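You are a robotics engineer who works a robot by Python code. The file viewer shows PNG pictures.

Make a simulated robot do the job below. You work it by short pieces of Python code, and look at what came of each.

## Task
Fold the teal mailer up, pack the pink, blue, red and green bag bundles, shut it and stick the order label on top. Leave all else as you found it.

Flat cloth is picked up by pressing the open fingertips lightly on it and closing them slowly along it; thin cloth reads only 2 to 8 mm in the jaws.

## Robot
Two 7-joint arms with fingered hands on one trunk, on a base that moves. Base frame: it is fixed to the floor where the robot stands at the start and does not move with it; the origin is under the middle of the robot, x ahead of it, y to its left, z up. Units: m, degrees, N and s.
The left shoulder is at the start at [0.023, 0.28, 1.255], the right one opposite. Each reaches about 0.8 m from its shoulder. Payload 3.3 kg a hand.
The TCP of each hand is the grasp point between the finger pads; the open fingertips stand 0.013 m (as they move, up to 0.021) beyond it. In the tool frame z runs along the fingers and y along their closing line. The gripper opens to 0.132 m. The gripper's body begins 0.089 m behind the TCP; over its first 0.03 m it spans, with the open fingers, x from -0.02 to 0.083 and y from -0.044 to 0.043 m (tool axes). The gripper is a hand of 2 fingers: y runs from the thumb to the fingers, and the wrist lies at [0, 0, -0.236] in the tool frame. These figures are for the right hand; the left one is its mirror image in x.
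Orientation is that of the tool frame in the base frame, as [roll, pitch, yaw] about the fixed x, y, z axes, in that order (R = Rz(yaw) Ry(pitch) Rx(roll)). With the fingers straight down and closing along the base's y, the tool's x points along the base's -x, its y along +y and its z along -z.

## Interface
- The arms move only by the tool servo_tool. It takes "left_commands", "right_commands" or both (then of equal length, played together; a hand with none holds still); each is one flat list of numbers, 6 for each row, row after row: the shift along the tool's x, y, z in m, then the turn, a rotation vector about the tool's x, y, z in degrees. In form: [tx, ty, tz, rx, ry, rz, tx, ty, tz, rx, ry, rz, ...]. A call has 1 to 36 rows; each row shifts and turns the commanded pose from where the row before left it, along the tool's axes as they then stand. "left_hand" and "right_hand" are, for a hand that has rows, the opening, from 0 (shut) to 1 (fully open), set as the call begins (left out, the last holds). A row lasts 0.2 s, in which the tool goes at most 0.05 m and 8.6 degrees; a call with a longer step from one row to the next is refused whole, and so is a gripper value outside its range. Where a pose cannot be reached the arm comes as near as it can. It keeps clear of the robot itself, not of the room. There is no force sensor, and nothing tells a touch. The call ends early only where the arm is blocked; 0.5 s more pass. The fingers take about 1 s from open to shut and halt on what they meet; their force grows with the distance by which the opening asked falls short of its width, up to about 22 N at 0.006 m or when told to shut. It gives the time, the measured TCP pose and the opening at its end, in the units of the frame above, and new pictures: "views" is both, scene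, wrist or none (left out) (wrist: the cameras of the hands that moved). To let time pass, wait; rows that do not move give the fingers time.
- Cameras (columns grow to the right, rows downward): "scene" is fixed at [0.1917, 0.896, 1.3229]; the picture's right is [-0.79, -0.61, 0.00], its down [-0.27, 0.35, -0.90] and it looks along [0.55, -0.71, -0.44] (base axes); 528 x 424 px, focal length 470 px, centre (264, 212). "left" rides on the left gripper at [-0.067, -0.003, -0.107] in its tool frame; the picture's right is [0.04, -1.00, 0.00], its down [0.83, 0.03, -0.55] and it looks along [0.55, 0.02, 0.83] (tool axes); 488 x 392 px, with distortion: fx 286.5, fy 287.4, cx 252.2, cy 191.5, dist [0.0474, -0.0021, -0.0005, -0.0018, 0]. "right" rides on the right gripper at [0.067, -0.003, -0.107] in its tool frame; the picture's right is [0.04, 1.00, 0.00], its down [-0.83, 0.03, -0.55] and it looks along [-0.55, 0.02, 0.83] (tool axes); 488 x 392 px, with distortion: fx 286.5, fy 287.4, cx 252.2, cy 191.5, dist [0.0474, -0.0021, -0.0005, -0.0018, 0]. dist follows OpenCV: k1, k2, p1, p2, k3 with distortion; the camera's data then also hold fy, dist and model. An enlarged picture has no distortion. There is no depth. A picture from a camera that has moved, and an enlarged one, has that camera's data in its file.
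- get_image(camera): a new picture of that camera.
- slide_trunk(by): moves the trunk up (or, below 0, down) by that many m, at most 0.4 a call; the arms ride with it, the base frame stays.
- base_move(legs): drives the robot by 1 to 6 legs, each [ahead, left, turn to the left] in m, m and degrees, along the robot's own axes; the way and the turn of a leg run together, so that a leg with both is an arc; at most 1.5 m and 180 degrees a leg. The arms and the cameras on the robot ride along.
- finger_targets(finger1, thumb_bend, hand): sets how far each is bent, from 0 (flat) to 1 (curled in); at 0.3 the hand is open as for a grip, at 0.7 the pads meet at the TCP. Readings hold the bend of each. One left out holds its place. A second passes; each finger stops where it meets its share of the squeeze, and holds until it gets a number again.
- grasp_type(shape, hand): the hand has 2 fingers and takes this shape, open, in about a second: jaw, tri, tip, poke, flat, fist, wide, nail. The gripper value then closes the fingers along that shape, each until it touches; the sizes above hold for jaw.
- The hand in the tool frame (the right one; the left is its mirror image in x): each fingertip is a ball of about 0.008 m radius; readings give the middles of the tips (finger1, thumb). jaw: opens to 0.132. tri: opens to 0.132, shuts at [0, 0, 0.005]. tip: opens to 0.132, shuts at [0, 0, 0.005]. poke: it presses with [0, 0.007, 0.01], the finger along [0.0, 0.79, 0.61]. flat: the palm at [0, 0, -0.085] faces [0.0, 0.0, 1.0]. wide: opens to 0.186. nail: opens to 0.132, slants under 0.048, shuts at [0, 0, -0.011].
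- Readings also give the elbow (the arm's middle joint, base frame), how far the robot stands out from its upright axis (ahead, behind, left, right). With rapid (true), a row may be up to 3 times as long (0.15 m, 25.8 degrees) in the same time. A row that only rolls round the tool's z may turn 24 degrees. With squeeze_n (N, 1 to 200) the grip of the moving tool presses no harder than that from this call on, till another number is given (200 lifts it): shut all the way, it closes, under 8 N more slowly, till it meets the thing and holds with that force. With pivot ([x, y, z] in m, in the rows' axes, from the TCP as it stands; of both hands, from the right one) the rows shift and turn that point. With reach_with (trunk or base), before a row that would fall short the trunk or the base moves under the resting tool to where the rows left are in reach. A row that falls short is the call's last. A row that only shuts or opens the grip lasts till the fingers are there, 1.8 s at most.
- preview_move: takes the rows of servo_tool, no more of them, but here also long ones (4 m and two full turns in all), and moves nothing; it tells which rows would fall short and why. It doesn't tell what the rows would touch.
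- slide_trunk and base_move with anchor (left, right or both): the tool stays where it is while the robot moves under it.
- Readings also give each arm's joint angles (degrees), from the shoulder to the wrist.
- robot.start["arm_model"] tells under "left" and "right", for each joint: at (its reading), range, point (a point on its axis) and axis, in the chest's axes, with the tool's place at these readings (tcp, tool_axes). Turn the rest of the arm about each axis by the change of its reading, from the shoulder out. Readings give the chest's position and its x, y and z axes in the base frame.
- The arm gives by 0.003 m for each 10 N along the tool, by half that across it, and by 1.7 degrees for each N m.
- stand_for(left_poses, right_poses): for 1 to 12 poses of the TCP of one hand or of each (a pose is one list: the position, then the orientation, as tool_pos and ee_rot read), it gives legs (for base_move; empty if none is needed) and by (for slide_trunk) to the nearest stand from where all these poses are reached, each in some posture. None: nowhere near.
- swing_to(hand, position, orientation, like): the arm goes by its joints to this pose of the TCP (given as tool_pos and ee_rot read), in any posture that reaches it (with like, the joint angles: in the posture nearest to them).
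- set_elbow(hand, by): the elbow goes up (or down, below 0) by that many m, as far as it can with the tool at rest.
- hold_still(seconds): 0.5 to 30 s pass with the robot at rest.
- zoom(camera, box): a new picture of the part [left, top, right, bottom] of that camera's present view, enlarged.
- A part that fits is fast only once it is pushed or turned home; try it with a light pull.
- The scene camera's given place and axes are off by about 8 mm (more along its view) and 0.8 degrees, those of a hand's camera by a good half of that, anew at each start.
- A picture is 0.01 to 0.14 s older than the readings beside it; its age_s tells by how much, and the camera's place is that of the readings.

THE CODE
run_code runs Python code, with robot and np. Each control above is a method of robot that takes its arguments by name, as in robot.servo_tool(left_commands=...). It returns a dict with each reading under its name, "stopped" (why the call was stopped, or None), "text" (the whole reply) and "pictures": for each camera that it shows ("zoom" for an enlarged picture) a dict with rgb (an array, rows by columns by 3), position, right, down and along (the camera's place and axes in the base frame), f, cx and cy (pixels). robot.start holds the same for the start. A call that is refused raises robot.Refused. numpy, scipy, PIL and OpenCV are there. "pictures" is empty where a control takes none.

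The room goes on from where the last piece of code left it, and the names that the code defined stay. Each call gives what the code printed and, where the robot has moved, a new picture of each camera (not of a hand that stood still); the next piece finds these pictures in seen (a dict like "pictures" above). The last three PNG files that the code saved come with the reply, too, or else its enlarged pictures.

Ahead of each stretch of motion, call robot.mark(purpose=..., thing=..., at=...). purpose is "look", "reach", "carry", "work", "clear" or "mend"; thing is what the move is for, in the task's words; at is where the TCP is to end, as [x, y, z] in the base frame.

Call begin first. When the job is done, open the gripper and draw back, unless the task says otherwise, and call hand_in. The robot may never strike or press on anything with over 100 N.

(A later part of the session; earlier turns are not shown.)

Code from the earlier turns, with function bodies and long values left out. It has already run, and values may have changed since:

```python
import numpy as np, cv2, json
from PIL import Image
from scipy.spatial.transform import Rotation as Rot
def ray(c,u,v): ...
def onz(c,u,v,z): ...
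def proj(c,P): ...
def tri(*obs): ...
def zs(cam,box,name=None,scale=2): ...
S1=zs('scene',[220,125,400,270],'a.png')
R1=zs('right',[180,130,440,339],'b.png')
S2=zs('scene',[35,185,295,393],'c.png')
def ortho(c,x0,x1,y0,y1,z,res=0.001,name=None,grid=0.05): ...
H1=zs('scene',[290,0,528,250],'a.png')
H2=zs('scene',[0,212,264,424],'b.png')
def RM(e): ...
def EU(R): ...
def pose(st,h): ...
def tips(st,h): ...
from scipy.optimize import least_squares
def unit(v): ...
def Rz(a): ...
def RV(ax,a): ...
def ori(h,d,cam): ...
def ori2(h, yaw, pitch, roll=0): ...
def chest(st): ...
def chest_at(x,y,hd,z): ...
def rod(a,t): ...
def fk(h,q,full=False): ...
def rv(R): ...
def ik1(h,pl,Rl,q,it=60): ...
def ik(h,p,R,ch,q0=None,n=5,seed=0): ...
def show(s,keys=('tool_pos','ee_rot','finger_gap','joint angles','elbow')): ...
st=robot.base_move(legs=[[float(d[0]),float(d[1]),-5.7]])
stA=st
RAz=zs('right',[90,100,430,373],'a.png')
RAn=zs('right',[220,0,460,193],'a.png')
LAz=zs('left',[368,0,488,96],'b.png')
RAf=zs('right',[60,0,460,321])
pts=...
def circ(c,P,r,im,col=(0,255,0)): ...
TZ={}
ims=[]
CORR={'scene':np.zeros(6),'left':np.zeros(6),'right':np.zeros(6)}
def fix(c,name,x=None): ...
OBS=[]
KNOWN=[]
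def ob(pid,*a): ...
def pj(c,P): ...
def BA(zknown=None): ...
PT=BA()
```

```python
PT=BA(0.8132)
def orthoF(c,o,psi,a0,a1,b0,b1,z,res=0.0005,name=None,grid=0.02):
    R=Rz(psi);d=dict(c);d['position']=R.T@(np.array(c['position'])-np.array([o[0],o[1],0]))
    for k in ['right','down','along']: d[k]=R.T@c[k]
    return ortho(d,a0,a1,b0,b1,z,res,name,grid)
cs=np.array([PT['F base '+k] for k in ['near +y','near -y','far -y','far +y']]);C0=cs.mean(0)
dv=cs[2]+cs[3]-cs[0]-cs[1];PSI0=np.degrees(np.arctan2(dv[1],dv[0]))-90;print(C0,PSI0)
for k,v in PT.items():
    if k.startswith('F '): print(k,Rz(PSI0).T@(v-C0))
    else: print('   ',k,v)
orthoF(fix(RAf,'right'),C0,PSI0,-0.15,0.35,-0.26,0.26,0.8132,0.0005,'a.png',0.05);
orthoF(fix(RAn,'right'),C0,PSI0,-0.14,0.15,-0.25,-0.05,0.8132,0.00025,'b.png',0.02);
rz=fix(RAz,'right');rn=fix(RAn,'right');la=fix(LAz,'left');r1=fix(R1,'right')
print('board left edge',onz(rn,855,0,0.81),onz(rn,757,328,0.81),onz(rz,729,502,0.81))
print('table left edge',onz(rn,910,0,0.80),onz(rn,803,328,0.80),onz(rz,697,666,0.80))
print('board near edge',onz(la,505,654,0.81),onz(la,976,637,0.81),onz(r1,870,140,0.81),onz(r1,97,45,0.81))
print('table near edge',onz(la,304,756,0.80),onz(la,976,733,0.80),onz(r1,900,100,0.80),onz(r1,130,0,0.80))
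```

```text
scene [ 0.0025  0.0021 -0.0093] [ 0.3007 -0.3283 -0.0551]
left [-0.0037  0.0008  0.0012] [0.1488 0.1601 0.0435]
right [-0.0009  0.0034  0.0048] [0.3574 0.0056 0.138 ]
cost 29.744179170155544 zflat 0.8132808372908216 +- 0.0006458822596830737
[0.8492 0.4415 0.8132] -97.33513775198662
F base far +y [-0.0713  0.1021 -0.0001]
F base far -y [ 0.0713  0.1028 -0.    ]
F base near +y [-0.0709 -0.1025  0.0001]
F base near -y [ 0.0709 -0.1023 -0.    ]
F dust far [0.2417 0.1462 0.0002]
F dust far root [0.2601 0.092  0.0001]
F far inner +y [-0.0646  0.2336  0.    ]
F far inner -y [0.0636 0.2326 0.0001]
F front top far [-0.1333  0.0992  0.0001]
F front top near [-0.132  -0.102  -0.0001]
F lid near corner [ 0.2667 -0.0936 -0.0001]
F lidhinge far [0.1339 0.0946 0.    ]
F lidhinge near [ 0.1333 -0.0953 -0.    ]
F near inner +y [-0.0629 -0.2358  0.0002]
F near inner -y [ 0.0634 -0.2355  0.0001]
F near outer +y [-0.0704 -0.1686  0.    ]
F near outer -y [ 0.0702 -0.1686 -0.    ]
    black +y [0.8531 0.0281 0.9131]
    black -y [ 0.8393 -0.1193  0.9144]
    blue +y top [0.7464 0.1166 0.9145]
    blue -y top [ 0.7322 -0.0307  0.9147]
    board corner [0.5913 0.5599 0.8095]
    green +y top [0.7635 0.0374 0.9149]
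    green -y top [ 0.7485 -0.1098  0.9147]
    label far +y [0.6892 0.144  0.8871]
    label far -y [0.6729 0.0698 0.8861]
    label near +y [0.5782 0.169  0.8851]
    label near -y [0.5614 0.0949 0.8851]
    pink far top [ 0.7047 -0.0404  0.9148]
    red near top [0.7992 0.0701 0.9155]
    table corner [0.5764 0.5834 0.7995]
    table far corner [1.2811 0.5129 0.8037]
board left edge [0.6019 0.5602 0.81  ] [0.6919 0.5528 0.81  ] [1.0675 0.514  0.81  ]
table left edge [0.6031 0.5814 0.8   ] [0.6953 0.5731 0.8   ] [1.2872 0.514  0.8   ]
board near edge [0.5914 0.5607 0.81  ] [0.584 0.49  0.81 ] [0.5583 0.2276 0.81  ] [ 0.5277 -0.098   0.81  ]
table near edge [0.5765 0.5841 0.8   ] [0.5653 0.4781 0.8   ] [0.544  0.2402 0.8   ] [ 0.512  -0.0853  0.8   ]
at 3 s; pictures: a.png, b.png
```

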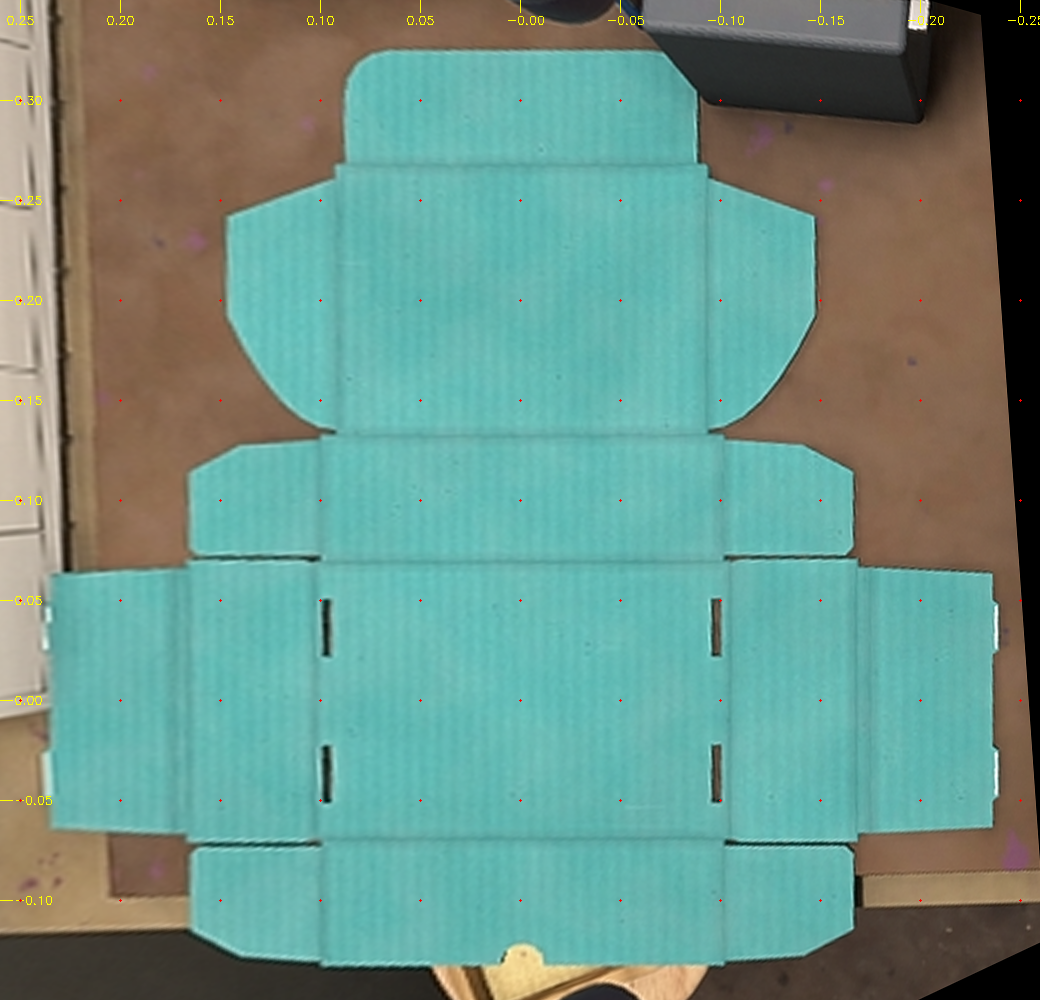

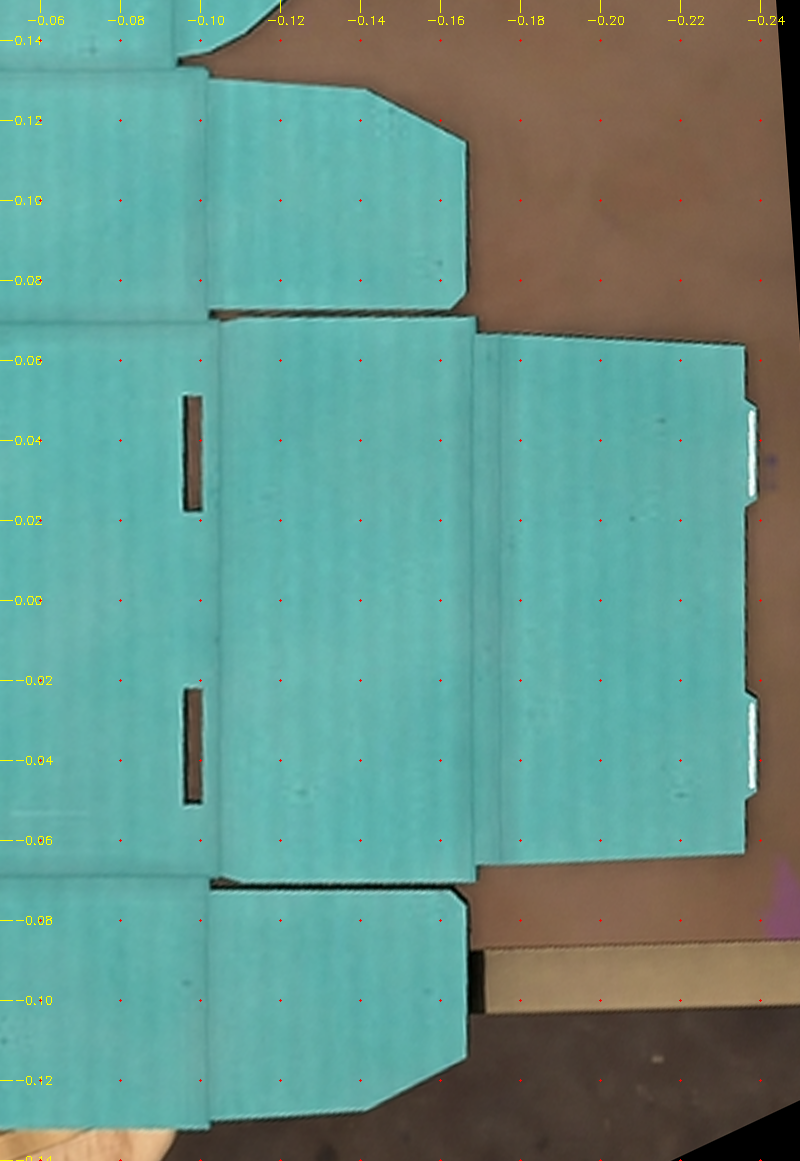

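```python
h1=fix(H1,'scene')
for n,uv in {'base':(655,470),'pip':(603,625),'dip':(578,738),'tip':(564,795)}.items():
    o,d=ray(h1,*uv);p=o+d*(0.3603-o[0])/d[0];print(n,p-np.array([0.3603,0.3892,1.0815]))
ZS=0.8132;TH=0.003
TO=np.array([0.5914,0.5607,0]);TR=Rz(-5.6)
def T(X,Y,z): return TO+TR@np.array([X,Y,z])
def Tinv(p): return TR.T@(np.array(p)-TO)
BOX=dict(c=C0[:2].copy(),psi=PSI0)
def B(a,b,z,box=None):
    box=box or BOX;return np.array([*box['c'],ZS])+Rz(box['psi'])@np.array([a,b,z])
def Binv(p,box=None):
    box=box or BOX;return Rz(box['psi']).T@(np.array(p)-np.array([*box['c'],ZS]))
def BR(box=None): return Rz((box or BOX)['psi'])
HA,HB,HE,HW,HL,HD=0.0695,0.104,0.1005,0.063,0.134,0.093
ANG=dict(front=0,back=0,lid=0,tuck=0,dl=0,dr=0,efl=0,efr=0,ebl=0,ebr=0,ol=0,orr=0,sl=0,sr=0,il=0,ir=0)
def hinge(p,ax,a):
    M=np.eye(4);M[:3,:3]=RV(ax,a);M[:3,3]=np.array(p)-M[:3,:3]@np.array(p,float);return M
def panels(A=None,box=None):
    A=A or ANG;box=box or BOX;W=np.eye(4);W[:3,:3]=Rz(box['psi']);W[:3,3]=[*box['c'],ZS];z=-TH/2
    F=W@hinge([-HA,0,z],[0,1,0],A['front']);K=W@hinge([HA,0,z],[0,-1,0],A['back']);L=K@hinge([HA+.0635,0,z],[0,-1,0],A['lid'])
    a1=HA+.0635;a2=a1+HL
    out={'base':(W,[(-HA,-HB),(HA,-HB),(HA,HB),(-HA,HB)]),'front':(F,[(-HA,-HE),(-HA-HW,-HE),(-HA-HW,HE),(-HA,HE)]),'back':(K,[(HA,-HE),(a1,-HE),(a1,HE),(HA,HE)]),
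     'lid':(L,[(a1,-HD),(a2,-HD),(a2,HD),(a1,HD)]),'tuck':(L@hinge([a2,0,z],[0,-1,0],A['tuck']),[(a2,-.088),(a2+.04,-.088),(a2+.052,-.081),(a2+.057,-.068),(a2+.057,.068),(a2+.052,.081),(a2+.04,.088),(a2,.088)])}
    for s,n in [(1,'l'),(-1,'r')]:
        ax=[s,0,0]
        out['d'+n]=(L@hinge([0,s*HD,z],ax,A['d'+n]),[(a,s*b) for a,b in [(.136,HD),(.139,.105),(.148,.118),(.17,.136),(.193,.147),(.242,.147),(.26,HD)]])
        ear=[(.0725,HE),(.0725,.162),(.077,.166),(.114,.166),(.1275,.141),(.13,HE)]
        out['ef'+n]=(F@hinge([0,s*HE,z],ax,A['ef'+n]),[(-a,s*b) for a,b in ear]);out['eb'+n]=(K@hinge([0,s*HE,z],ax,A['eb'+n]),[(a,s*b) for a,b in ear])
        O=W@hinge([0,s*HB,z],ax,A['ol' if s>0 else 'orr']);S=O@hinge([0,s*.1675,z],ax,A['s'+n]);I=S@hinge([0,s*.1745,z],ax,A['i'+n])
        out['o'+n]=(O,[(-.0705,s*HB),(-.0705,s*.1675),(.0705,s*.1675),(.0705,s*HB)]);out['s'+n]=(S,[(-.0665,s*.1675),(-.0665,s*.1745),(.0665,s*.1745),(.0665,s*.1675)])
        out['i'+n]=(I,[(-.066,s*.1745),(-.0635,s*.235),(.0635,s*.235),(.066,s*.1745)])
    return {k:(M,np.array([(M@[a,b,0,1])[:3] for a,b in P]),np.array(P)) for k,(M,P) in out.items()}
def overlay(c,name,fn=None,A=None,box=None,only=None,extra=None,gam=1.0):
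    cf=fix(c,name);im=(255*(c['rgb']/255.)**gam).astype(np.uint8).copy()
    for k,(M,P,_) in panels(A,box).items():
        if only and k not in only: continue
        for i in range(len(P)):
            Q=np.linspace(P[i],P[(i+1)%len(P)],8);dd=(Q-cf['position']);ok=(dd@cf['along'])>0.55*np.linalg.norm(dd,axis=1)
            if ok.sum()>1: cv2.polylines(im,[np.round((proj(cf,Q[ok])-0.5)*16).astype(np.int32)],False,(255,0,0),1,cv2.LINE_AA,4)
    if fn: Image.fromarray(im).save(fn)
    return im
def cam(name,box=None,scale=2):
    if box is not None: return zs(name,box,None,scale)
    c=dict(robot.get_image(camera=name)['pictures'][name]);c['rgb']=cv2.resize(c['rgb'],None,fx=scale,fy=scale,interpolation=cv2.INTER_CUBIC)
    for k in ['f','fy','cx','cy']:
        if k in c: c[k]=c[k]*scale
    return c
CMD={h:pose(st,h) for h in ['left','right']}
def slerp(R0,R1,t): return R0@Rot.from_rotvec(t*rv(R0.T@R1)).as_matrix()
def seg(P0,P1,step=0.035,rot=7.5,n=None,ease=False):
    (p0,R0),(p1,R1)=P0,P1
    n=n or max(1,int(np.ceil(max(np.linalg.norm(p1-p0)/step,np.degrees(np.linalg.norm(rv(R0.T@R1)))/rot))))
    return [(p0+(p1-p0)*t,slerp(R0,R1,t)) for t in np.arange(1,n+1)/n]
def path(P0,*ways,step=0.035,rot=7.5):
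    out=[];cur=P0
    for w in ways:
        out+=seg(cur,(np.array(w[0],float),w[1]),w[2] if len(w)>2 else step,rot);cur=out[-1]
    return out
def smooth(P0,ways,step=0.035,rot=7.5,n=None,slow=3):
    # rounded path through the way poses, with even rows and a slower end
    den=[P0]
    for w in ways: den+=seg(den[-1],(np.array(w[0],float),w[1]),0.002,0.45)
    P=np.array([d[0] for d in den]);Q=Rot.from_matrix([d[1] for d in den]).as_quat()
    for i in range(1,len(Q)):
        if Q[i]@Q[i-1]<0: Q[i]*=-1
    k=min(12,len(P)//3)
    def sm(X):
        if k<1: return X
        Y=np.vstack([2*X[0]-X[k:0:-1],X,2*X[-1]-X[-2:-k-2:-1]]);return np.stack([np.convolve(Y[:,j],np.ones(2*k+1)/(2*k+1),'valid') for j in range(X.shape[1])],1)
    P=sm(P);Rs=Rot.from_quat(sm(Q))
    ds=np.maximum(np.linalg.norm(np.diff(P,axis=0),axis=1)/step,np.degrees((Rs[:-1].inv()*Rs[1:]).magnitude())/rot)+1e-9;s=np.r_[0,np.cumsum(ds)]
    tail=np.linspace(1,0,slow+2)[1:-1];m=n or max(int(np.ceil(s[-1]-tail.sum())),1)+slow
    w=np.r_[np.ones(m-slow),tail];ts=np.cumsum(w)/w.sum()*s[-1]
    from scipy.spatial.transform import Slerp
    S=Slerp(s,Rs);ts=np.clip(ts,0,s[-1])
    return [(np.array([np.interp(t,s,P[:,j]) for j in range(3)]),S(t).as_matrix()) for t in ts]
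def rows(P0,ps):
    out=[];p,R=P0
    for p1,R1 in ps:
        out+=list(R.T@(p1-p))+list(np.degrees(rv(R.T@R1)));p,R=p1,R1
    return [round(float(v),6) for v in out]
def prep(L,R):
    n=max(len(L or []),len(R or []));d={}
    for h,ps in [('left',L),('right',R)]:
        if ps: d[h]=list(ps)+[ps[-1]]*(n-len(ps))
    return d,n
def prev(L=None,R=None):
    d,n=prep(L,R)
    if n>36: d={h:[ps[i] for i in np.unique(np.linspace(0,n-1,36).round().astype(int))] for h,ps in d.items()}
    r=robot.preview_move(**{h+'_commands':rows(CMD[h],ps) for h,ps in d.items()});print(n,'rows |',r['text'])
def go(L=None,R=None,lh=None,rh=None,quiet=False,**kw):
    global st
    d,n=prep(L,R)
    for i in range(0,n,36):
        a={h+'_commands':rows(CMD[h],ps[i:i+36]) for h,ps in d.items()}
        if lh is not None and L: a['left_hand']=lh
        if rh is not None and R: a['right_hand']=rh
        st=robot.servo_tool(**a,**kw)
        for h,ps in d.items(): CMD[h]=ps[i:i+36][-1]
        if st['stopped']: print('STOPPED',st['text']);break
    if not quiet: rep()
    return st['stopped'] is None
def rep():
    print('t',st['clock'],'chest',st['chest position'],'stopped',st['stopped'])
    for h in ['left','right']:
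        p,R=pose(st,h);print(' ',h,p,'err mm',np.round((p-CMD[h][0])*1000,1),'deg',np.round(np.degrees(rv(R@CMD[h][1].T)),1),'gap',st[h+'_finger_gap'],'q',st[h+'_joint angles'],'el',st[h+'_elbow'])
    ex=[l for l in st['text'].split('\n') if l.split(':')[0] not in st]
    if ex: print('  text:',ex)
def at(tipw,R,off): return (np.array(tipw)-R@np.array(off),R)
ch=chest(st)
for yaw,pit,rl in [(35,50,0),(35,50,30),(35,50,-30),(30,45,0),(45,50,0),(45,50,30),(45,50,-30),(35,50,60),(35,50,90)]:
    R=ori2('right',yaw,pit,rl);print(yaw,pit,rl,R[:,0],ik('right',B(0.03,-0.07,0.012),R,ch,n=6))
for b in [-0.07,-0.05,-0.03]:
  for pit in [90,80]:
    R=ori2('left',PSI0+90,pit);print('pinch',b,pit,ik('left',B(-HA,b,0.048),R,ch,n=6))
```

```text
base [0.     0.0322 0.0936]
pip [0.     0.0589 0.0494]
dip [0.     0.0677 0.0129]
tip [ 0.      0.0735 -0.0056]
35 50 0 [0.6275 0.4394 0.6428] (18, array([ 41,  -5, -47,  56, -26, -44, 126]), array([0.45, 0.17, 1.05]))
35 50 30 [ 0.8302 -0.0291  0.5567] (20, array([  72,   -3, -110,   57,  -25,  -18, -137]), array([0.52, 0.16, 1.15]))
35 50 -30 [0.2566 0.7901 0.5567] (21, array([ 48,  -2, -61,  55, -30, -37, 114]), array([0.47, 0.15, 1.07]))
30 45 0 [0.6124 0.3536 0.7071] (19, array([ 36,  -4, -50,  62, -14, -43, 124]), array([0.43, 0.16, 1.03]))
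45 50 0 [0.5417 0.5417 0.6428] (19, array([ 46,  -4, -46,  50, -36, -35, 123]), array([0.46, 0.16, 1.07]))
45 50 30 [0.8227 0.1156 0.5567] (21, array([  74,   -2, -116,   54,  -21,   -6, -142]), array([0.52, 0.15, 1.16]))
45 50 -30 [0.1156 0.8227 0.5567] (22, array([ 53,  -1, -65,  50, -36, -25, 111]), array([0.48, 0.15, 1.09]))
35 50 60 [ 0.8105 -0.4897  0.3214] (22, array([  65,   -1,  -96,   56,  -28,  -23, -121]), array([0.51, 0.15, 1.13]))
35 50 90 [ 0.5736 -0.8192 -0.    ] (23, array([  59,    0,  -83,   55,  -30,  -28, -104]), array([0.49, 0.15, 1.1 ]))
pinch -0.07 90 (14, array([ 60,  -9,  -6,  29, -34, -89, 133]), array([0.55, 0.63, 1.13]))
pinch -0.07 80 (22, array([  87,    0, -116,   45,  -62,    8, -131]), array([0.58, 0.64, 1.22]))
pinch -0.05 90 (8, array([ 65, -13,  -6,  18,  -1, -83, 104]), array([0.56, 0.61, 1.16]))
pinch -0.05 80 (15, array([ 49,  -8, -10,  50, -24, -88, 126]), array([0.53, 0.63, 1.08]))
pinch -0.03 90 (-141, array([ 75, -14,  -4,   5,  -1, -73, 103]), array([0.57, 0.6 , 1.21]))
pinch -0.03 80 (15, array([ 57,  -8, -12,  35, -24, -81, 126]), array([0.55, 0.63, 1.12]))
at 3 s; pictures: none, as the robot has not moved
```

```python
def Rfront(phi,s=15):
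    d=BR()@np.array([np.cos(np.radians(phi))*np.cos(np.radians(s)),np.sin(np.radians(s)),-np.sin(np.radians(phi))*np.cos(np.radians(s))])
    return ori('left',d,BR()@[0,1,0])
def wall_tip(th,r,b,off=0.011):
    t=np.radians(th);return B(-HA-r*np.cos(t)-off*np.sin(t),b,r*np.sin(t)-off*np.cos(t))
Rh0=ori2('right',35,52,-55)
thumb=[0,-0.009,0.005]
hold0=at(B(0.03,-0.07,0.008),Rh0,thumb)
Rp=smooth(CMD['right'],[(hold0[0]+[-0.01,-0.01,0.06],Rh0),(hold0[0]+[0,0,0.012],Rh0)])
f1=[0,0.0316,0.012]
pre=at(B(-0.160,-0.03,-0.018),Rfront(30),f1)
Lp=smooth(CMD['left'],[(pre[0]+[-0.015,0.04,0.03],Rfront(32)),pre])
print(len(Lp),len(Rp),pre[0],hold0[0])
n=max(len(Lp),len(Rp))
Rp=smooth(CMD['right'],[(hold0[0]+[-0.01,-0.01,0.06],Rh0),(hold0[0]+[0,0,0.012],Rh0)],n=n)
Lp=smooth(CMD['left'],[(pre[0]+[-0.015,0.04,0.03],Rfront(32)),pre],n=n)
prev(Lp,Rp)
fold=[at(wall_tip(th,np.interp(th,[-10,5,30],[.056,.056,.046]),-0.03),Rfront(np.interp(th,[0,90,125],[30,78,84])),f1) for th in np.arange(-8,120,8)]
prev(Lp+fold,None)
def track(h,ps,q=None,ch=None):
    ch=ch or chest(st);q=np.array(st[h+'_joint angles']) if q is None else q;worst=99;emax=0
    for p,R in ps:
        q,e,m=ik1(h,ch[1].T@(p-ch[0]),ch[1].T@R,q,it=25);worst=min(worst,m);emax=max(emax,e)
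    return np.round(q),round(worst),round(emax,4),np.round(ch[0]+ch[1]@fk(h,q,True)[2][3],2)
print(track('left',Lp),track('left',Lp+fold),track('right',Rp),sep='\n')
```

```text
13 15 [0.836  0.5987 0.8284] [0.7811 0.418  0.8297]
15 rows | left hand would fall short: row 8, 9, 10, 11, 12, 13, 14, 15 (row 8: joint 1 at its end (1 is at the shoulder); short by 0.022 m and 4.0 degrees; the last pose is in reach with the trunk moved by -0.2 m; with reach_with the robot looks for a place from which the rows are in reach)
left fingertips at the last pose, as now bent (base frame): [[0.84, 0.63, 0.764], [0.831, 0.555, 0.893]]
right fingertips at the last pose, as now bent (base frame): [[0.846, 0.411, 0.875], [0.719, 0.426, 0.8]]
31 rows | left hand would fall short: row 8, 9, 10, 11, 12, 13, 14, 15, 16, 24, 25, 26, 27, 28, 29, 30, 31 (row 8: joint 1 at its end (1 is at the shoulder); short by 0.022 m and 4.0 degrees; another posture of the arm reaches the last pose; with reach_with the robot looks for a place from which the rows are in reach)
left fingertips at the last pose, as now bent (base frame): [[0.83, 0.548, 0.863], [0.811, 0.402, 0.884]]
(array([-66., 147.,  12.,  72.,  41.,  19., -93.]), 0, np.float64(0.2677), array([0.55, 0.83, 1.33]))
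(array([ -66.,  147.,   48.,   84.,  -31.,    1., -109.]), 0, np.float64(0.2715), array([0.55, 0.82, 1.34]))
(array([ 57.,  -2., -70.,  54., -37., -33., 103.]), 12, np.float64(0.0002), array([0.49, 0.15, 1.1 ]))
at 3 s; pictures: scene
```

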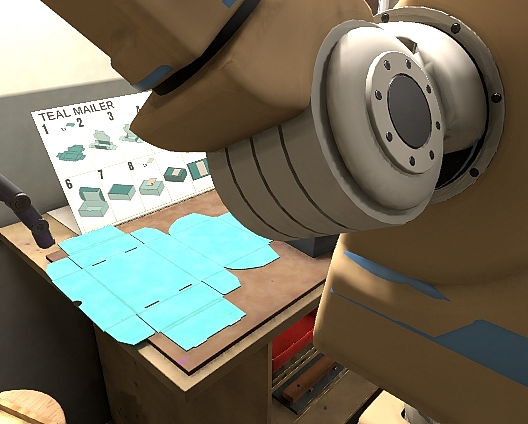

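```python
sw=(pre[0]+[-0.04,0.07,0.10],Rfront(40))
sc_,q,el=ik('left',*sw,chest(st),n=10);print(sw[0],sc_,q,el)
q0=np.array(st['left_joint angles']);ch=chest(st)
for qq in [q, ik('left',*sw,ch,q0=[80,50,-90,70,-40,0,-140],n=1)[1]]:
  print(qq)
  for t in np.linspace(0,1,6):
    P,Rt,pts_,_=fk('left',q0+(qq-q0)*t,True);print('  ',round(t,1),ch[0]+ch[1]@P,'el',ch[0]+ch[1]@pts_[3])
  print(track('left',seg(sw,pre),q=qq),track('left',seg(sw,pre)+fold,q=qq))
```

```text
[0.796  0.6687 0.9284] 33 [  83   47 -114   57  -21   51 -138] [0.53 0.87 1.21]
[  83   47 -114   57  -21   51 -138]
   0.0 [0.6403 0.774  1.0853] el [0.4464 0.8517 1.4564]
   0.2 [0.6554 0.884  1.0972] el [0.3644 0.9376 1.4125]
   0.4 [0.6579 0.9206 1.035 ] el [0.3318 0.9838 1.3188]
   0.6 [0.6891 0.8616 0.9541] el [0.3666 0.9835 1.2267]
   0.8 [0.7382 0.7531 0.9138] el [0.4477 0.942  1.1853]
   1.0 [0.7955 0.6699 0.9295] el [0.5303 0.8736 1.214 ]
(array([  59.,   17., -107.,    5.,    0.,   70., -127.]), 1, np.float64(0.0272), array([0.54, 0.73, 1.09])) (array([  86.,   -2., -113.,   38.,  -55.,   10., -133.]), 1, np.float64(0.0377), array([0.58, 0.64, 1.22]))
[  83   47 -114   57  -21   51 -137]
   0.0 [0.6403 0.774  1.0853] el [0.4464 0.8517 1.4564]
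   0.2 [0.6554 0.884  1.0972] el [0.3644 0.9376 1.4125]
   0.4 [0.6579 0.9206 1.035 ] el [0.3318 0.9838 1.3188]
   0.6 [0.6891 0.8616 0.9541] el [0.3666 0.9835 1.2267]
   0.8 [0.7382 0.7531 0.9138] el [0.4477 0.942  1.1853]
   1.0 [0.7955 0.6699 0.9295] el [0.5303 0.8736 1.214 ]
(array([  62.,   28., -108.,   25.,   -0.,   57., -127.]), 1, np.float64(0.0427), array([0.54, 0.79, 1.12])) (array([  86.,   -2., -113.,   38.,  -55.,   10., -133.]), 1, np.float64(0.0427), array([0.58, 0.64, 1.22]))
at 3 s; pictures: none, as the robot has not moved
```

```python
for dz in [0,-0.04,-0.08]:
  ch=chest(st);ch=(ch[0]+[0,0,dz],ch[1])
  for s,phi,b in [(15,30,-0.03),(28,35,-0.04),(35,35,-0.04),(25,40,-0.05)]:
    pre=at(B(-0.150,b,-0.018),Rfront(phi,s),f1)
    sw=(pre[0]+[-0.04,0.07,0.10],Rfront(40,s))
    q=ik('left',*sw,ch,q0=[80,50,-90,70,-40,0,-140],n=1)[1]
    fold=[at(wall_tip(th,np.interp(th,[-10,5,30],[.056,.056,.046]),b),Rfront(np.interp(th,[0,90,125],[phi,78,84]),np.interp(th,[0,90],[s,15])),f1) for th in np.arange(-8,120,8)]
    print(dz,s,phi,b,track('left',seg(sw,pre),q=q,ch=ch),track('left',seg(sw,pre)+fold,q=q,ch=ch))
  for yaw in [-95,-80,-65]:
    print('  bunder',yaw,ik('left',T(0.135,0.022,0.80),ori2('left',yaw,15,180),ch))
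```

```text
0 15 30 -0.03 (array([  60.,   20., -107.,   14.,   -0.,   63., -127.]), 2, np.float64(0.0232), array([0.54, 0.75, 1.1 ])) (array([  86.,   -2., -113.,   38.,  -55.,   10., -133.]), 0, np.float64(0.0232), array([0.58, 0.64, 1.22]))
0 28 35 -0.04 (array([  61.,   33., -107.,   46.,    6.,   37., -129.]), 37, np.float64(0.0), array([0.53, 0.82, 1.12])) (array([  87.,    1., -111.,   46.,  -55.,    6., -131.]), 24, np.float64(0.0001), array([0.58, 0.65, 1.22]))
0 35 35 -0.04 (array([  58.,   37., -105.,   56.,   11.,   25., -130.]), 36, np.float64(0.0), array([0.52, 0.83, 1.11])) (array([  87.,    1., -111.,   46.,  -55.,    6., -131.]), 24, np.float64(0.0001), array([0.58, 0.65, 1.22]))
0 25 40 -0.05 (array([  65.,   35., -109.,   52.,   -2.,   32., -133.]), 36, np.float64(0.0), array([0.54, 0.82, 1.14])) (array([  87.,    4., -109.,   52.,  -56.,    3., -129.]), 27, np.float64(0.0), array([0.59, 0.67, 1.23]))
  bunder -95 (-68, array([  51,   27, -101,   26,    0,   73,  -43]), array([0.51, 0.78, 1.08]))
  bunder -80 (18, array([ 45,  23, -89,  20,   0,  72, -44]), array([0.5 , 0.77, 1.05]))
  bunder -65 (54, array([ 34,  38, -77,  56,   4,  42, -44]), array([0.45, 0.84, 1.05]))
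-0.04 15 30 -0.03 (array([  62.,   16., -109.,    4.,    0.,   73., -123.]), 2, np.float64(0.0113), array([0.55, 0.73, 1.07])) (array([  92.,    0., -113.,   45.,  -58.,   11., -130.]), 2, np.float64(0.0113), array([0.59, 0.65, 1.21]))
-0.04 28 35 -0.04 (array([  66.,   40., -105.,   59.,   -1.,   31., -130.]), 37, np.float64(0.0), array([0.53, 0.84, 1.11])) (array([  92.,    3., -111.,   51.,  -58.,    8., -128.]), 26, np.float64(0.0), array([0.59, 0.66, 1.21]))
-0.04 35 35 -0.04 (array([  63.,   43., -104.,   67.,    5.,   20., -131.]), 37, np.float64(0.0), array([0.52, 0.86, 1.1 ])) (array([  92.,    3., -111.,   51.,  -58.,    8., -128.]), 26, np.float64(0.0), array([0.59, 0.66, 1.21]))
-0.04 25 40 -0.05 (array([  70.,   41., -107.,   63.,   -8.,   28., -133.]), 37, np.float64(0.0), array([0.53, 0.85, 1.12])) (array([  93.,    5., -110.,   57.,  -59.,    5., -125.]), 25, np.float64(0.0), array([0.59, 0.67, 1.21]))
  bunder -95 (-19, array([  53,   21, -102,   15,    0,   84,  -40]), array([0.52, 0.76, 1.04]))
  bunder -80 (46, array([ 48,  37, -91,  48,   0,  58, -41]), array([0.5 , 0.84, 1.05]))
  bunder -65 (68, array([ 35,  45, -76,  70,   2,  34, -42]), array([0.45, 0.87, 1.03]))
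-0.08 15 30 -0.03 (array([  70.,   25., -111.,   23.,   -0.,   67., -121.]), 21, np.float64(0.0001), array([0.56, 0.77, 1.07])) (array([  98.,    1., -114.,   49.,  -60.,   14., -127.]), 21, np.float64(0.0001), array([0.59, 0.65, 1.2 ]))
-0.08 28 35 -0.04 (array([  71.,   45., -103.,   68.,   -6.,   28., -130.]), 39, np.float64(0.0), array([0.53, 0.86, 1.09])) (array([  98.,    4., -112.,   55.,  -60.,   11., -124.]), 24, np.float64(0.0), array([0.59, 0.67, 1.2 ]))
-0.08 35 35 -0.04 (array([  67.,   48., -101.,   76.,   -1.,   17., -131.]), 39, np.float64(0.0), array([0.51, 0.88, 1.08])) (array([  98.,    4., -112.,   55.,  -60.,   11., -124.]), 24, np.float64(0.0), array([0.59, 0.67, 1.2 ]))
-0.08 25 40 -0.05 (array([  75.,   45., -104.,   71.,  -14.,   25., -133.]), 38, np.float64(0.0), array([0.53, 0.86, 1.11])) (array([  99.,    6., -111.,   61.,  -60.,    9., -122.]), 24, np.float64(0.0), array([0.59, 0.68, 1.21]))
  bunder -95 (27, array([  59,   28, -102,   29,   -4,   80,  -40]), array([0.53, 0.79, 1.03]))
  bunder -80 (60, array([ 50,  45, -86,  62,  -9,  51, -44]), array([0.49, 0.87, 1.03]))
  bunder -65 (63, array([ 40,  52, -80,  81,   4,  29, -38]), array([0.45, 0.9 , 1.02]))
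at 3 s; pictures: none, as the robot has not moved
```

```python
bF=-0.045
pre=at(B(-0.156,bF,-0.016),Rfront(34,26),f1)
sw=(pre[0]+[-0.04,0.07,0.10],Rfront(40,26))
q=ik('left',*sw,chest(st),q0=[80,50,-90,70,-40,0,-140],n=1)[1];print(q,sw[0])
robot.mark(purpose='reach',thing='teal mailer: front wall',at=[float(v) for v in pre[0]])
st=robot.swing_to(hand='left',position=[float(v) for v in sw[0]],orientation=[float(v) for v in EU(sw[1])],like=[float(v) for v in q])
CMD['left']=sw;rep()
Rp=smooth(CMD['right'],[(hold0[0]+[-0.01,-0.01,0.06],Rh0),(hold0[0]+[0,0,0.012],Rh0)]);n=len(Rp)
Lp=smooth(CMD['left'],[(pre[0]+[-0.01,0.025,0.02],Rfront(35,26)),pre],n=n)
prev(Lp,Rp)
```

```text
[  76   60 -104   81  -16   28 -137] [0.7781 0.664  0.9294]
t 7.2 chest [0.255, 0.425, 1.2538] stopped None
  left [0.7781 0.6642 0.929 ] err mm [-0.   0.2 -0.4] deg [ 0.1  0.1 -0. ] gap 0.1316 q [76.6, 61.0, -103.4, 82.5, -16.8, 27.4, -137.3] el [0.4813, 0.921, 1.2083]
  right [0.6506 0.3497 1.1112] err mm [ 0.6 -1.8 -2. ] deg [-0.  -0.1 -0. ] gap 0.1319 q [125.6, -12.5, -111.7, 62.5, -80.9, 43.4, 71.8] el [0.4841, 0.2081, 1.4074]
15 rows | every row is in reach
left fingertips at the last pose, as now bent (base frame): [[0.825, 0.631, 0.766], [0.815, 0.548, 0.889]]
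right fingertips at the last pose, as now bent (base frame): [[0.846, 0.411, 0.875], [0.719, 0.426, 0.8]]
at 7 s; pictures: scene, left
```

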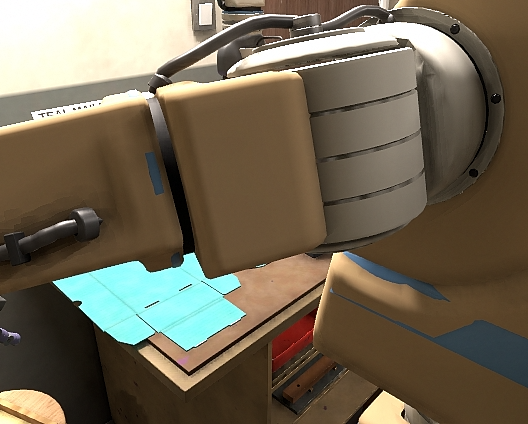

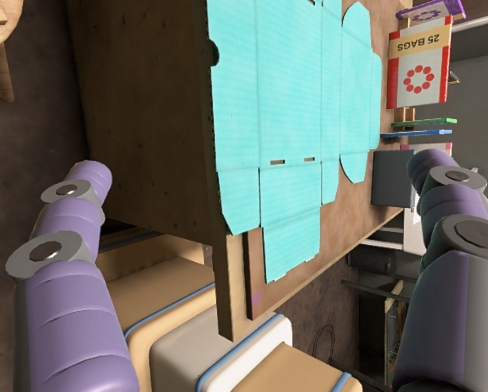

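```python
CMD['right']=pose(st,'right')
MOUNT={}
for h in ['left','right']:
    c=robot.start['pictures'][h];p,R=pose(robot.start,h)
    MOUNT[h]=(R.T@(c['position']-p),R.T@np.stack([c['right'],c['down'],c['along']],1));print(h,MOUNT[h])
def toolof(c,h):
    A=np.stack([c['right'],c['down'],c['along']],1);R=A@MOUNT[h][1].T;return c['position']-R@MOUNT[h][0],R
for j,(h,i) in enumerate([('left',0),('left',1),('right',0),('right',1)]):
    p,R=toolof(TZ[h,i],h);P=p+R@np.array(stA[h+'_fingertips'][i]);print(h,i,P-KNOWN[j][2]);KNOWN[j]=(h,TZ[h,i],P,KNOWN[j][3],10)
LB=cam('left',[180,0,420,193]);LB2=cam('left',[180,150,420,343])
overlay(LB,'left','a.png');overlay(LB2,'left','b.png');
```

```text
left (array([-0.0643, -0.0031, -0.1078]), array([[ 0.0394,  0.8326,  0.5524],
       [-0.9993,  0.0344,  0.0195],
       [-0.0027, -0.5527,  0.8333]]))
right (array([ 0.0657, -0.0018, -0.1086]), array([[ 0.0409, -0.8309, -0.555 ],
       [ 0.9992,  0.0339,  0.023 ],
       [-0.0002, -0.5556,  0.8315]]))
left 0 [ 0.0016 -0.0007  0.0001]
left 1 [ 0.0017 -0.0007 -0.0004]
right 0 [-0.     -0.0014 -0.0028]
right 1 [ 0.0003 -0.0015 -0.0027]
at 7 s; pictures: a.png, b.png
```

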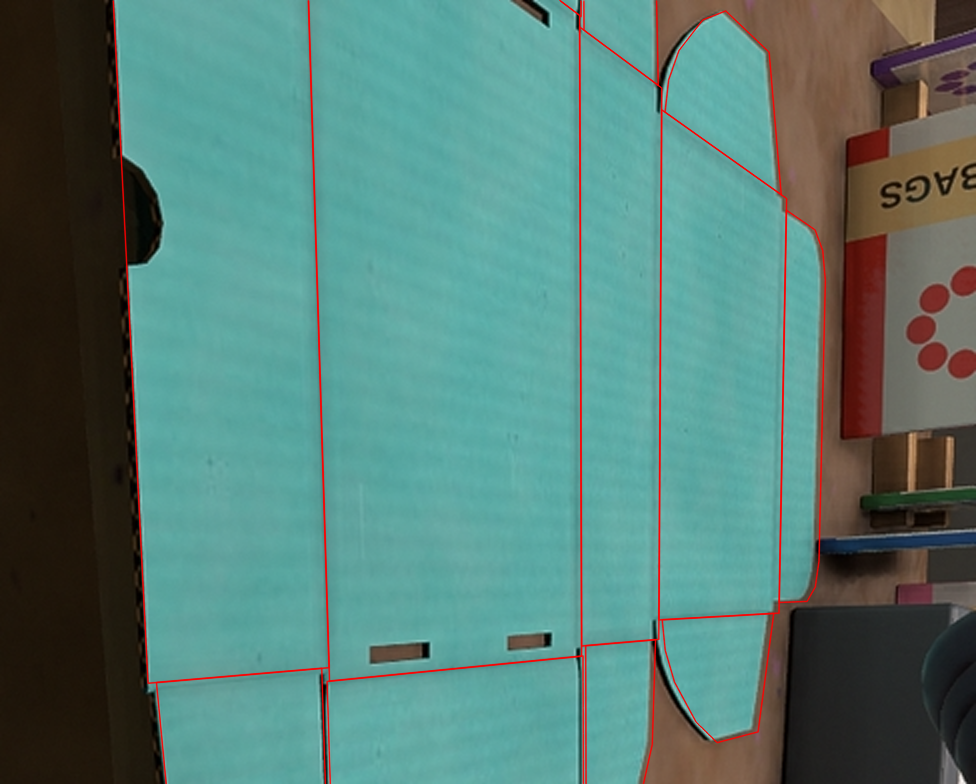

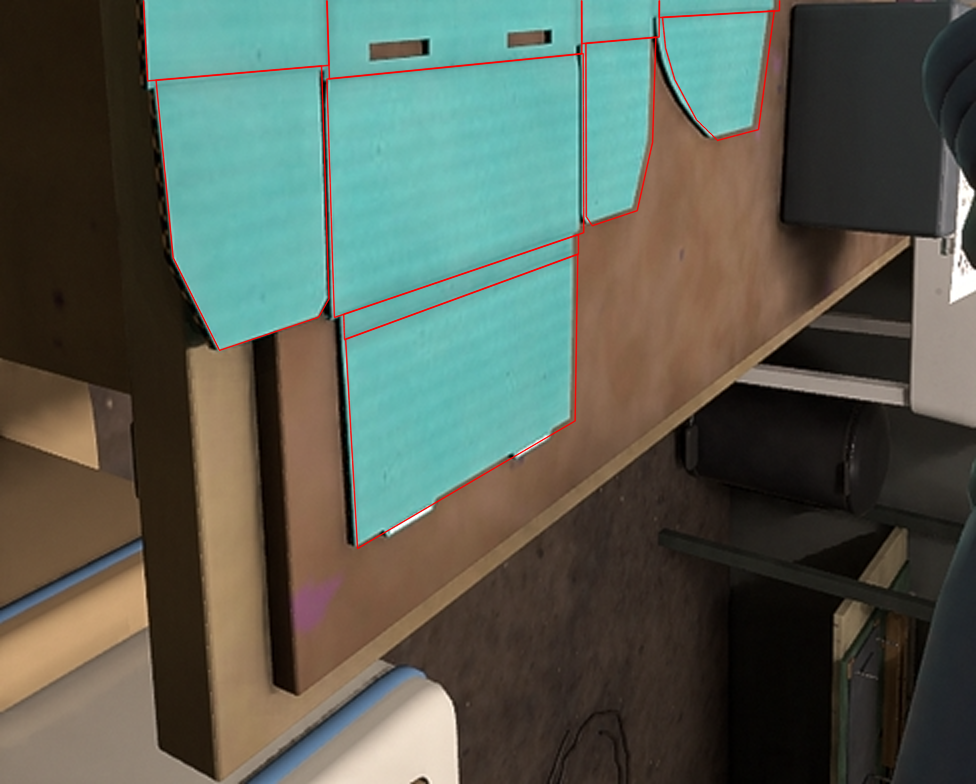

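```python
Rp=smooth(CMD['right'],[(hold0[0]+[-0.01,-0.01,0.06],Rh0),(hold0[0]+[0,0,0.012],Rh0)]);n=len(Rp)
Lp=smooth(CMD['left'],[(pre[0]+[-0.01,0.025,0.02],Rfront(35,26)),pre],n=n)
go(Lp,Rp,lh=0.35,rh=0.0)
print(st['left_fingertips'],st['right_fingertips'],st['left_bend'],st['right_bend'])
print([Binv(t) for t in tips(st,'left')],[Binv(t) for t in tips(st,'right')])
for h in ['left','right']:
    c=robot.get_image(camera=h)['pictures'][h];p,R=pose(st,h);print(h,R.T@(c['position']-p))
overlay(cam('left'),'left','a.png');overlay(cam('right'),'right','b.png');
```

```text
t 11.4 chest [0.25, 0.4221, 1.2545] stopped None
  left [0.8178 0.5942 0.8295] err mm [-0.3  0.2  0.1] deg [-0.1 -0.   0.1] gap 0.0468 q [59.0, 33.6, -99.3, 42.6, -3.5, 41.8, -136.1] el [0.5264, 0.8144, 1.1154]
  right [0.7782 0.4171 0.8542] err mm [-2.9 -0.9 12.5] deg [0.6 2.6 0.3] gap 0.0538 q [74.5, -2.4, -102.7, 56.7, -35.1, -15.3, 137.2] el [0.5231, 0.1558, 1.1671]
[[0.0003, 0.0311, 0.0048], [0.0003, -0.0318, 0.005]] [[-0.0004, 0.02, 0.0062], [0.0002, -0.056, 0.0042]] [0.56, 0.56] [0.63, 0.43]
[array([-0.1611, -0.0488, -0.012 ]), array([-0.1259, -0.0487,  0.0401])] [array([ 0.0308, -0.0469,  0.0451]), array([ 0.0321, -0.1152,  0.0117])]
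left [-0.067  -0.0025 -0.1062]
right [ 0.0683 -0.0024 -0.107 ]
at 13 s; pictures: scene, right, left, a.png, b.png
```

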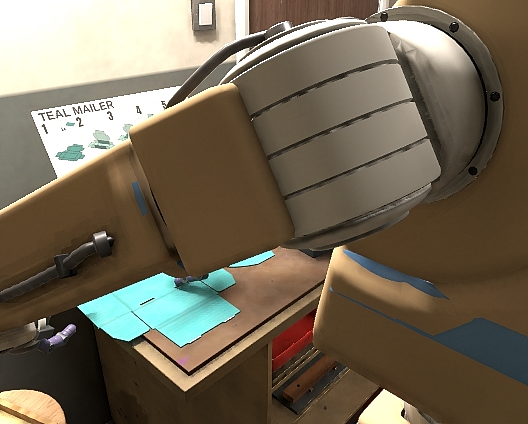

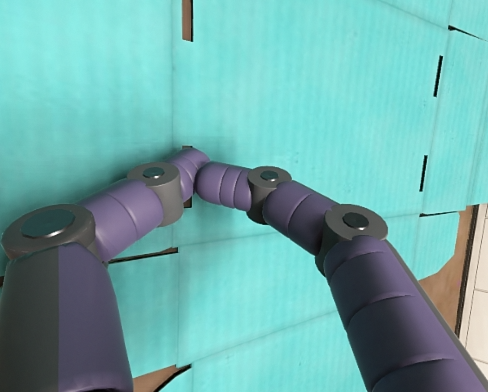

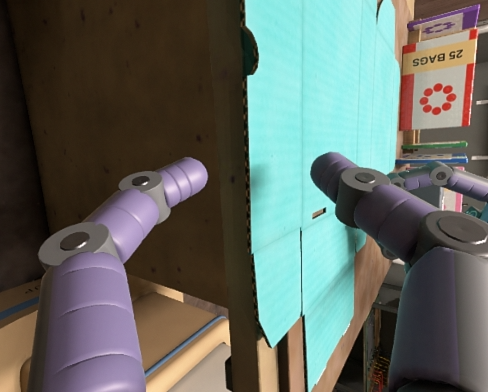

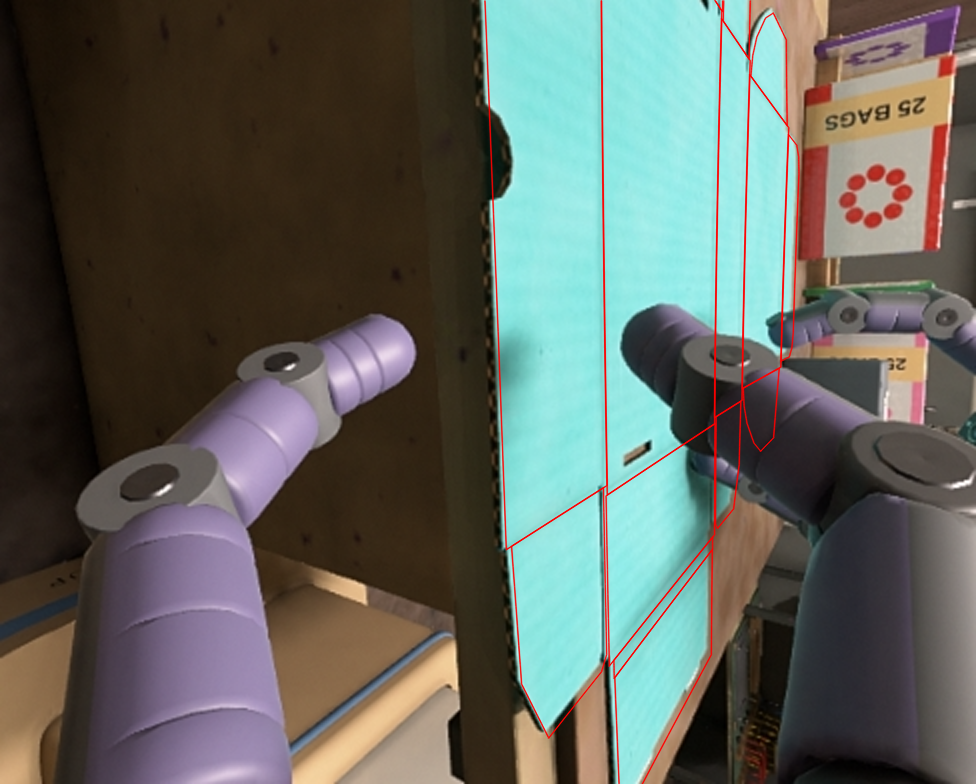

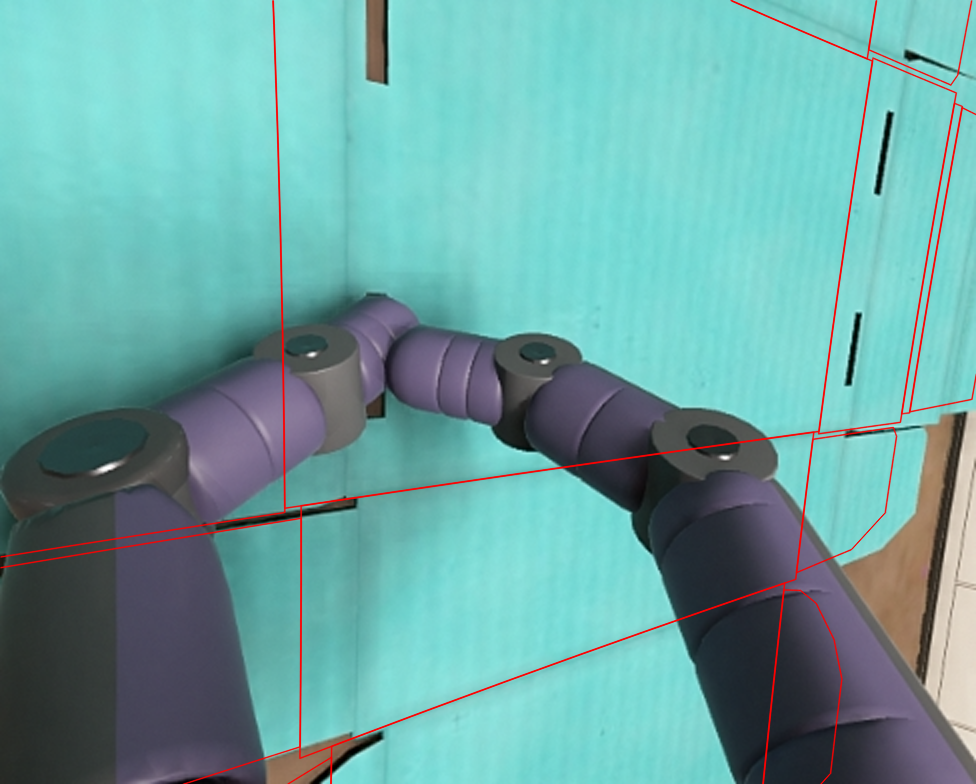

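```python
r=robot.get_image(camera='right');print(r['text'],r.keys())
st=robot.hold_still(seconds=0.5);rep()
print(st['left_fingertips'],st['right_fingertips'],st['left_bend'],st['right_bend'])
print([Binv(t) for t in tips(st,'left')],[Binv(t) for t in tips(st,'right')])
RB=cam('right');LB=cam('left');SB=cam('scene',[40,220,280,413])
overlay(LB,'left','a.png');overlay(RB,'right','b.png');overlay(SB,'scene','c.png');
```

```text
taken dict_keys(['stopped', 'text', 'taken', 'pictures'])
t 14.1 chest [0.2554, 0.4246, 1.2531] stopped None
  left [0.8195 0.5959 0.8289] err mm [ 1.4  1.9 -0.5] deg [-0.  -0.   0.1] gap 0.0468 q [59.1, 34.5, -99.3, 44.4, -3.5, 40.8, -136.2] el [0.5259, 0.8211, 1.1183]
  right [0.7807 0.4182 0.842 ] err mm [-0.4  0.2  0.3] deg [ 0.   0.1 -0.2] gap 0.0 q [72.9, -2.0, -104.4, 58.1, -31.3, -18.8, 136.2] el [0.5161, 0.1505, 1.1618]
[[0.0003, 0.0311, 0.0048], [0.0003, -0.0318, 0.005]] [[-0.0003, 0.0047, 0.0055], [0.0008, -0.0105, 0.0044]] [0.56, 0.56] [0.71, 0.69]
[array([-0.163 , -0.0473, -0.0126]), array([-0.1277, -0.0472,  0.0395])] [array([ 0.0298, -0.0583,  0.0267]), array([ 0.0294, -0.0722,  0.0203])]
at 14 s; pictures: scene, right, a.png, b.png, c.png
```

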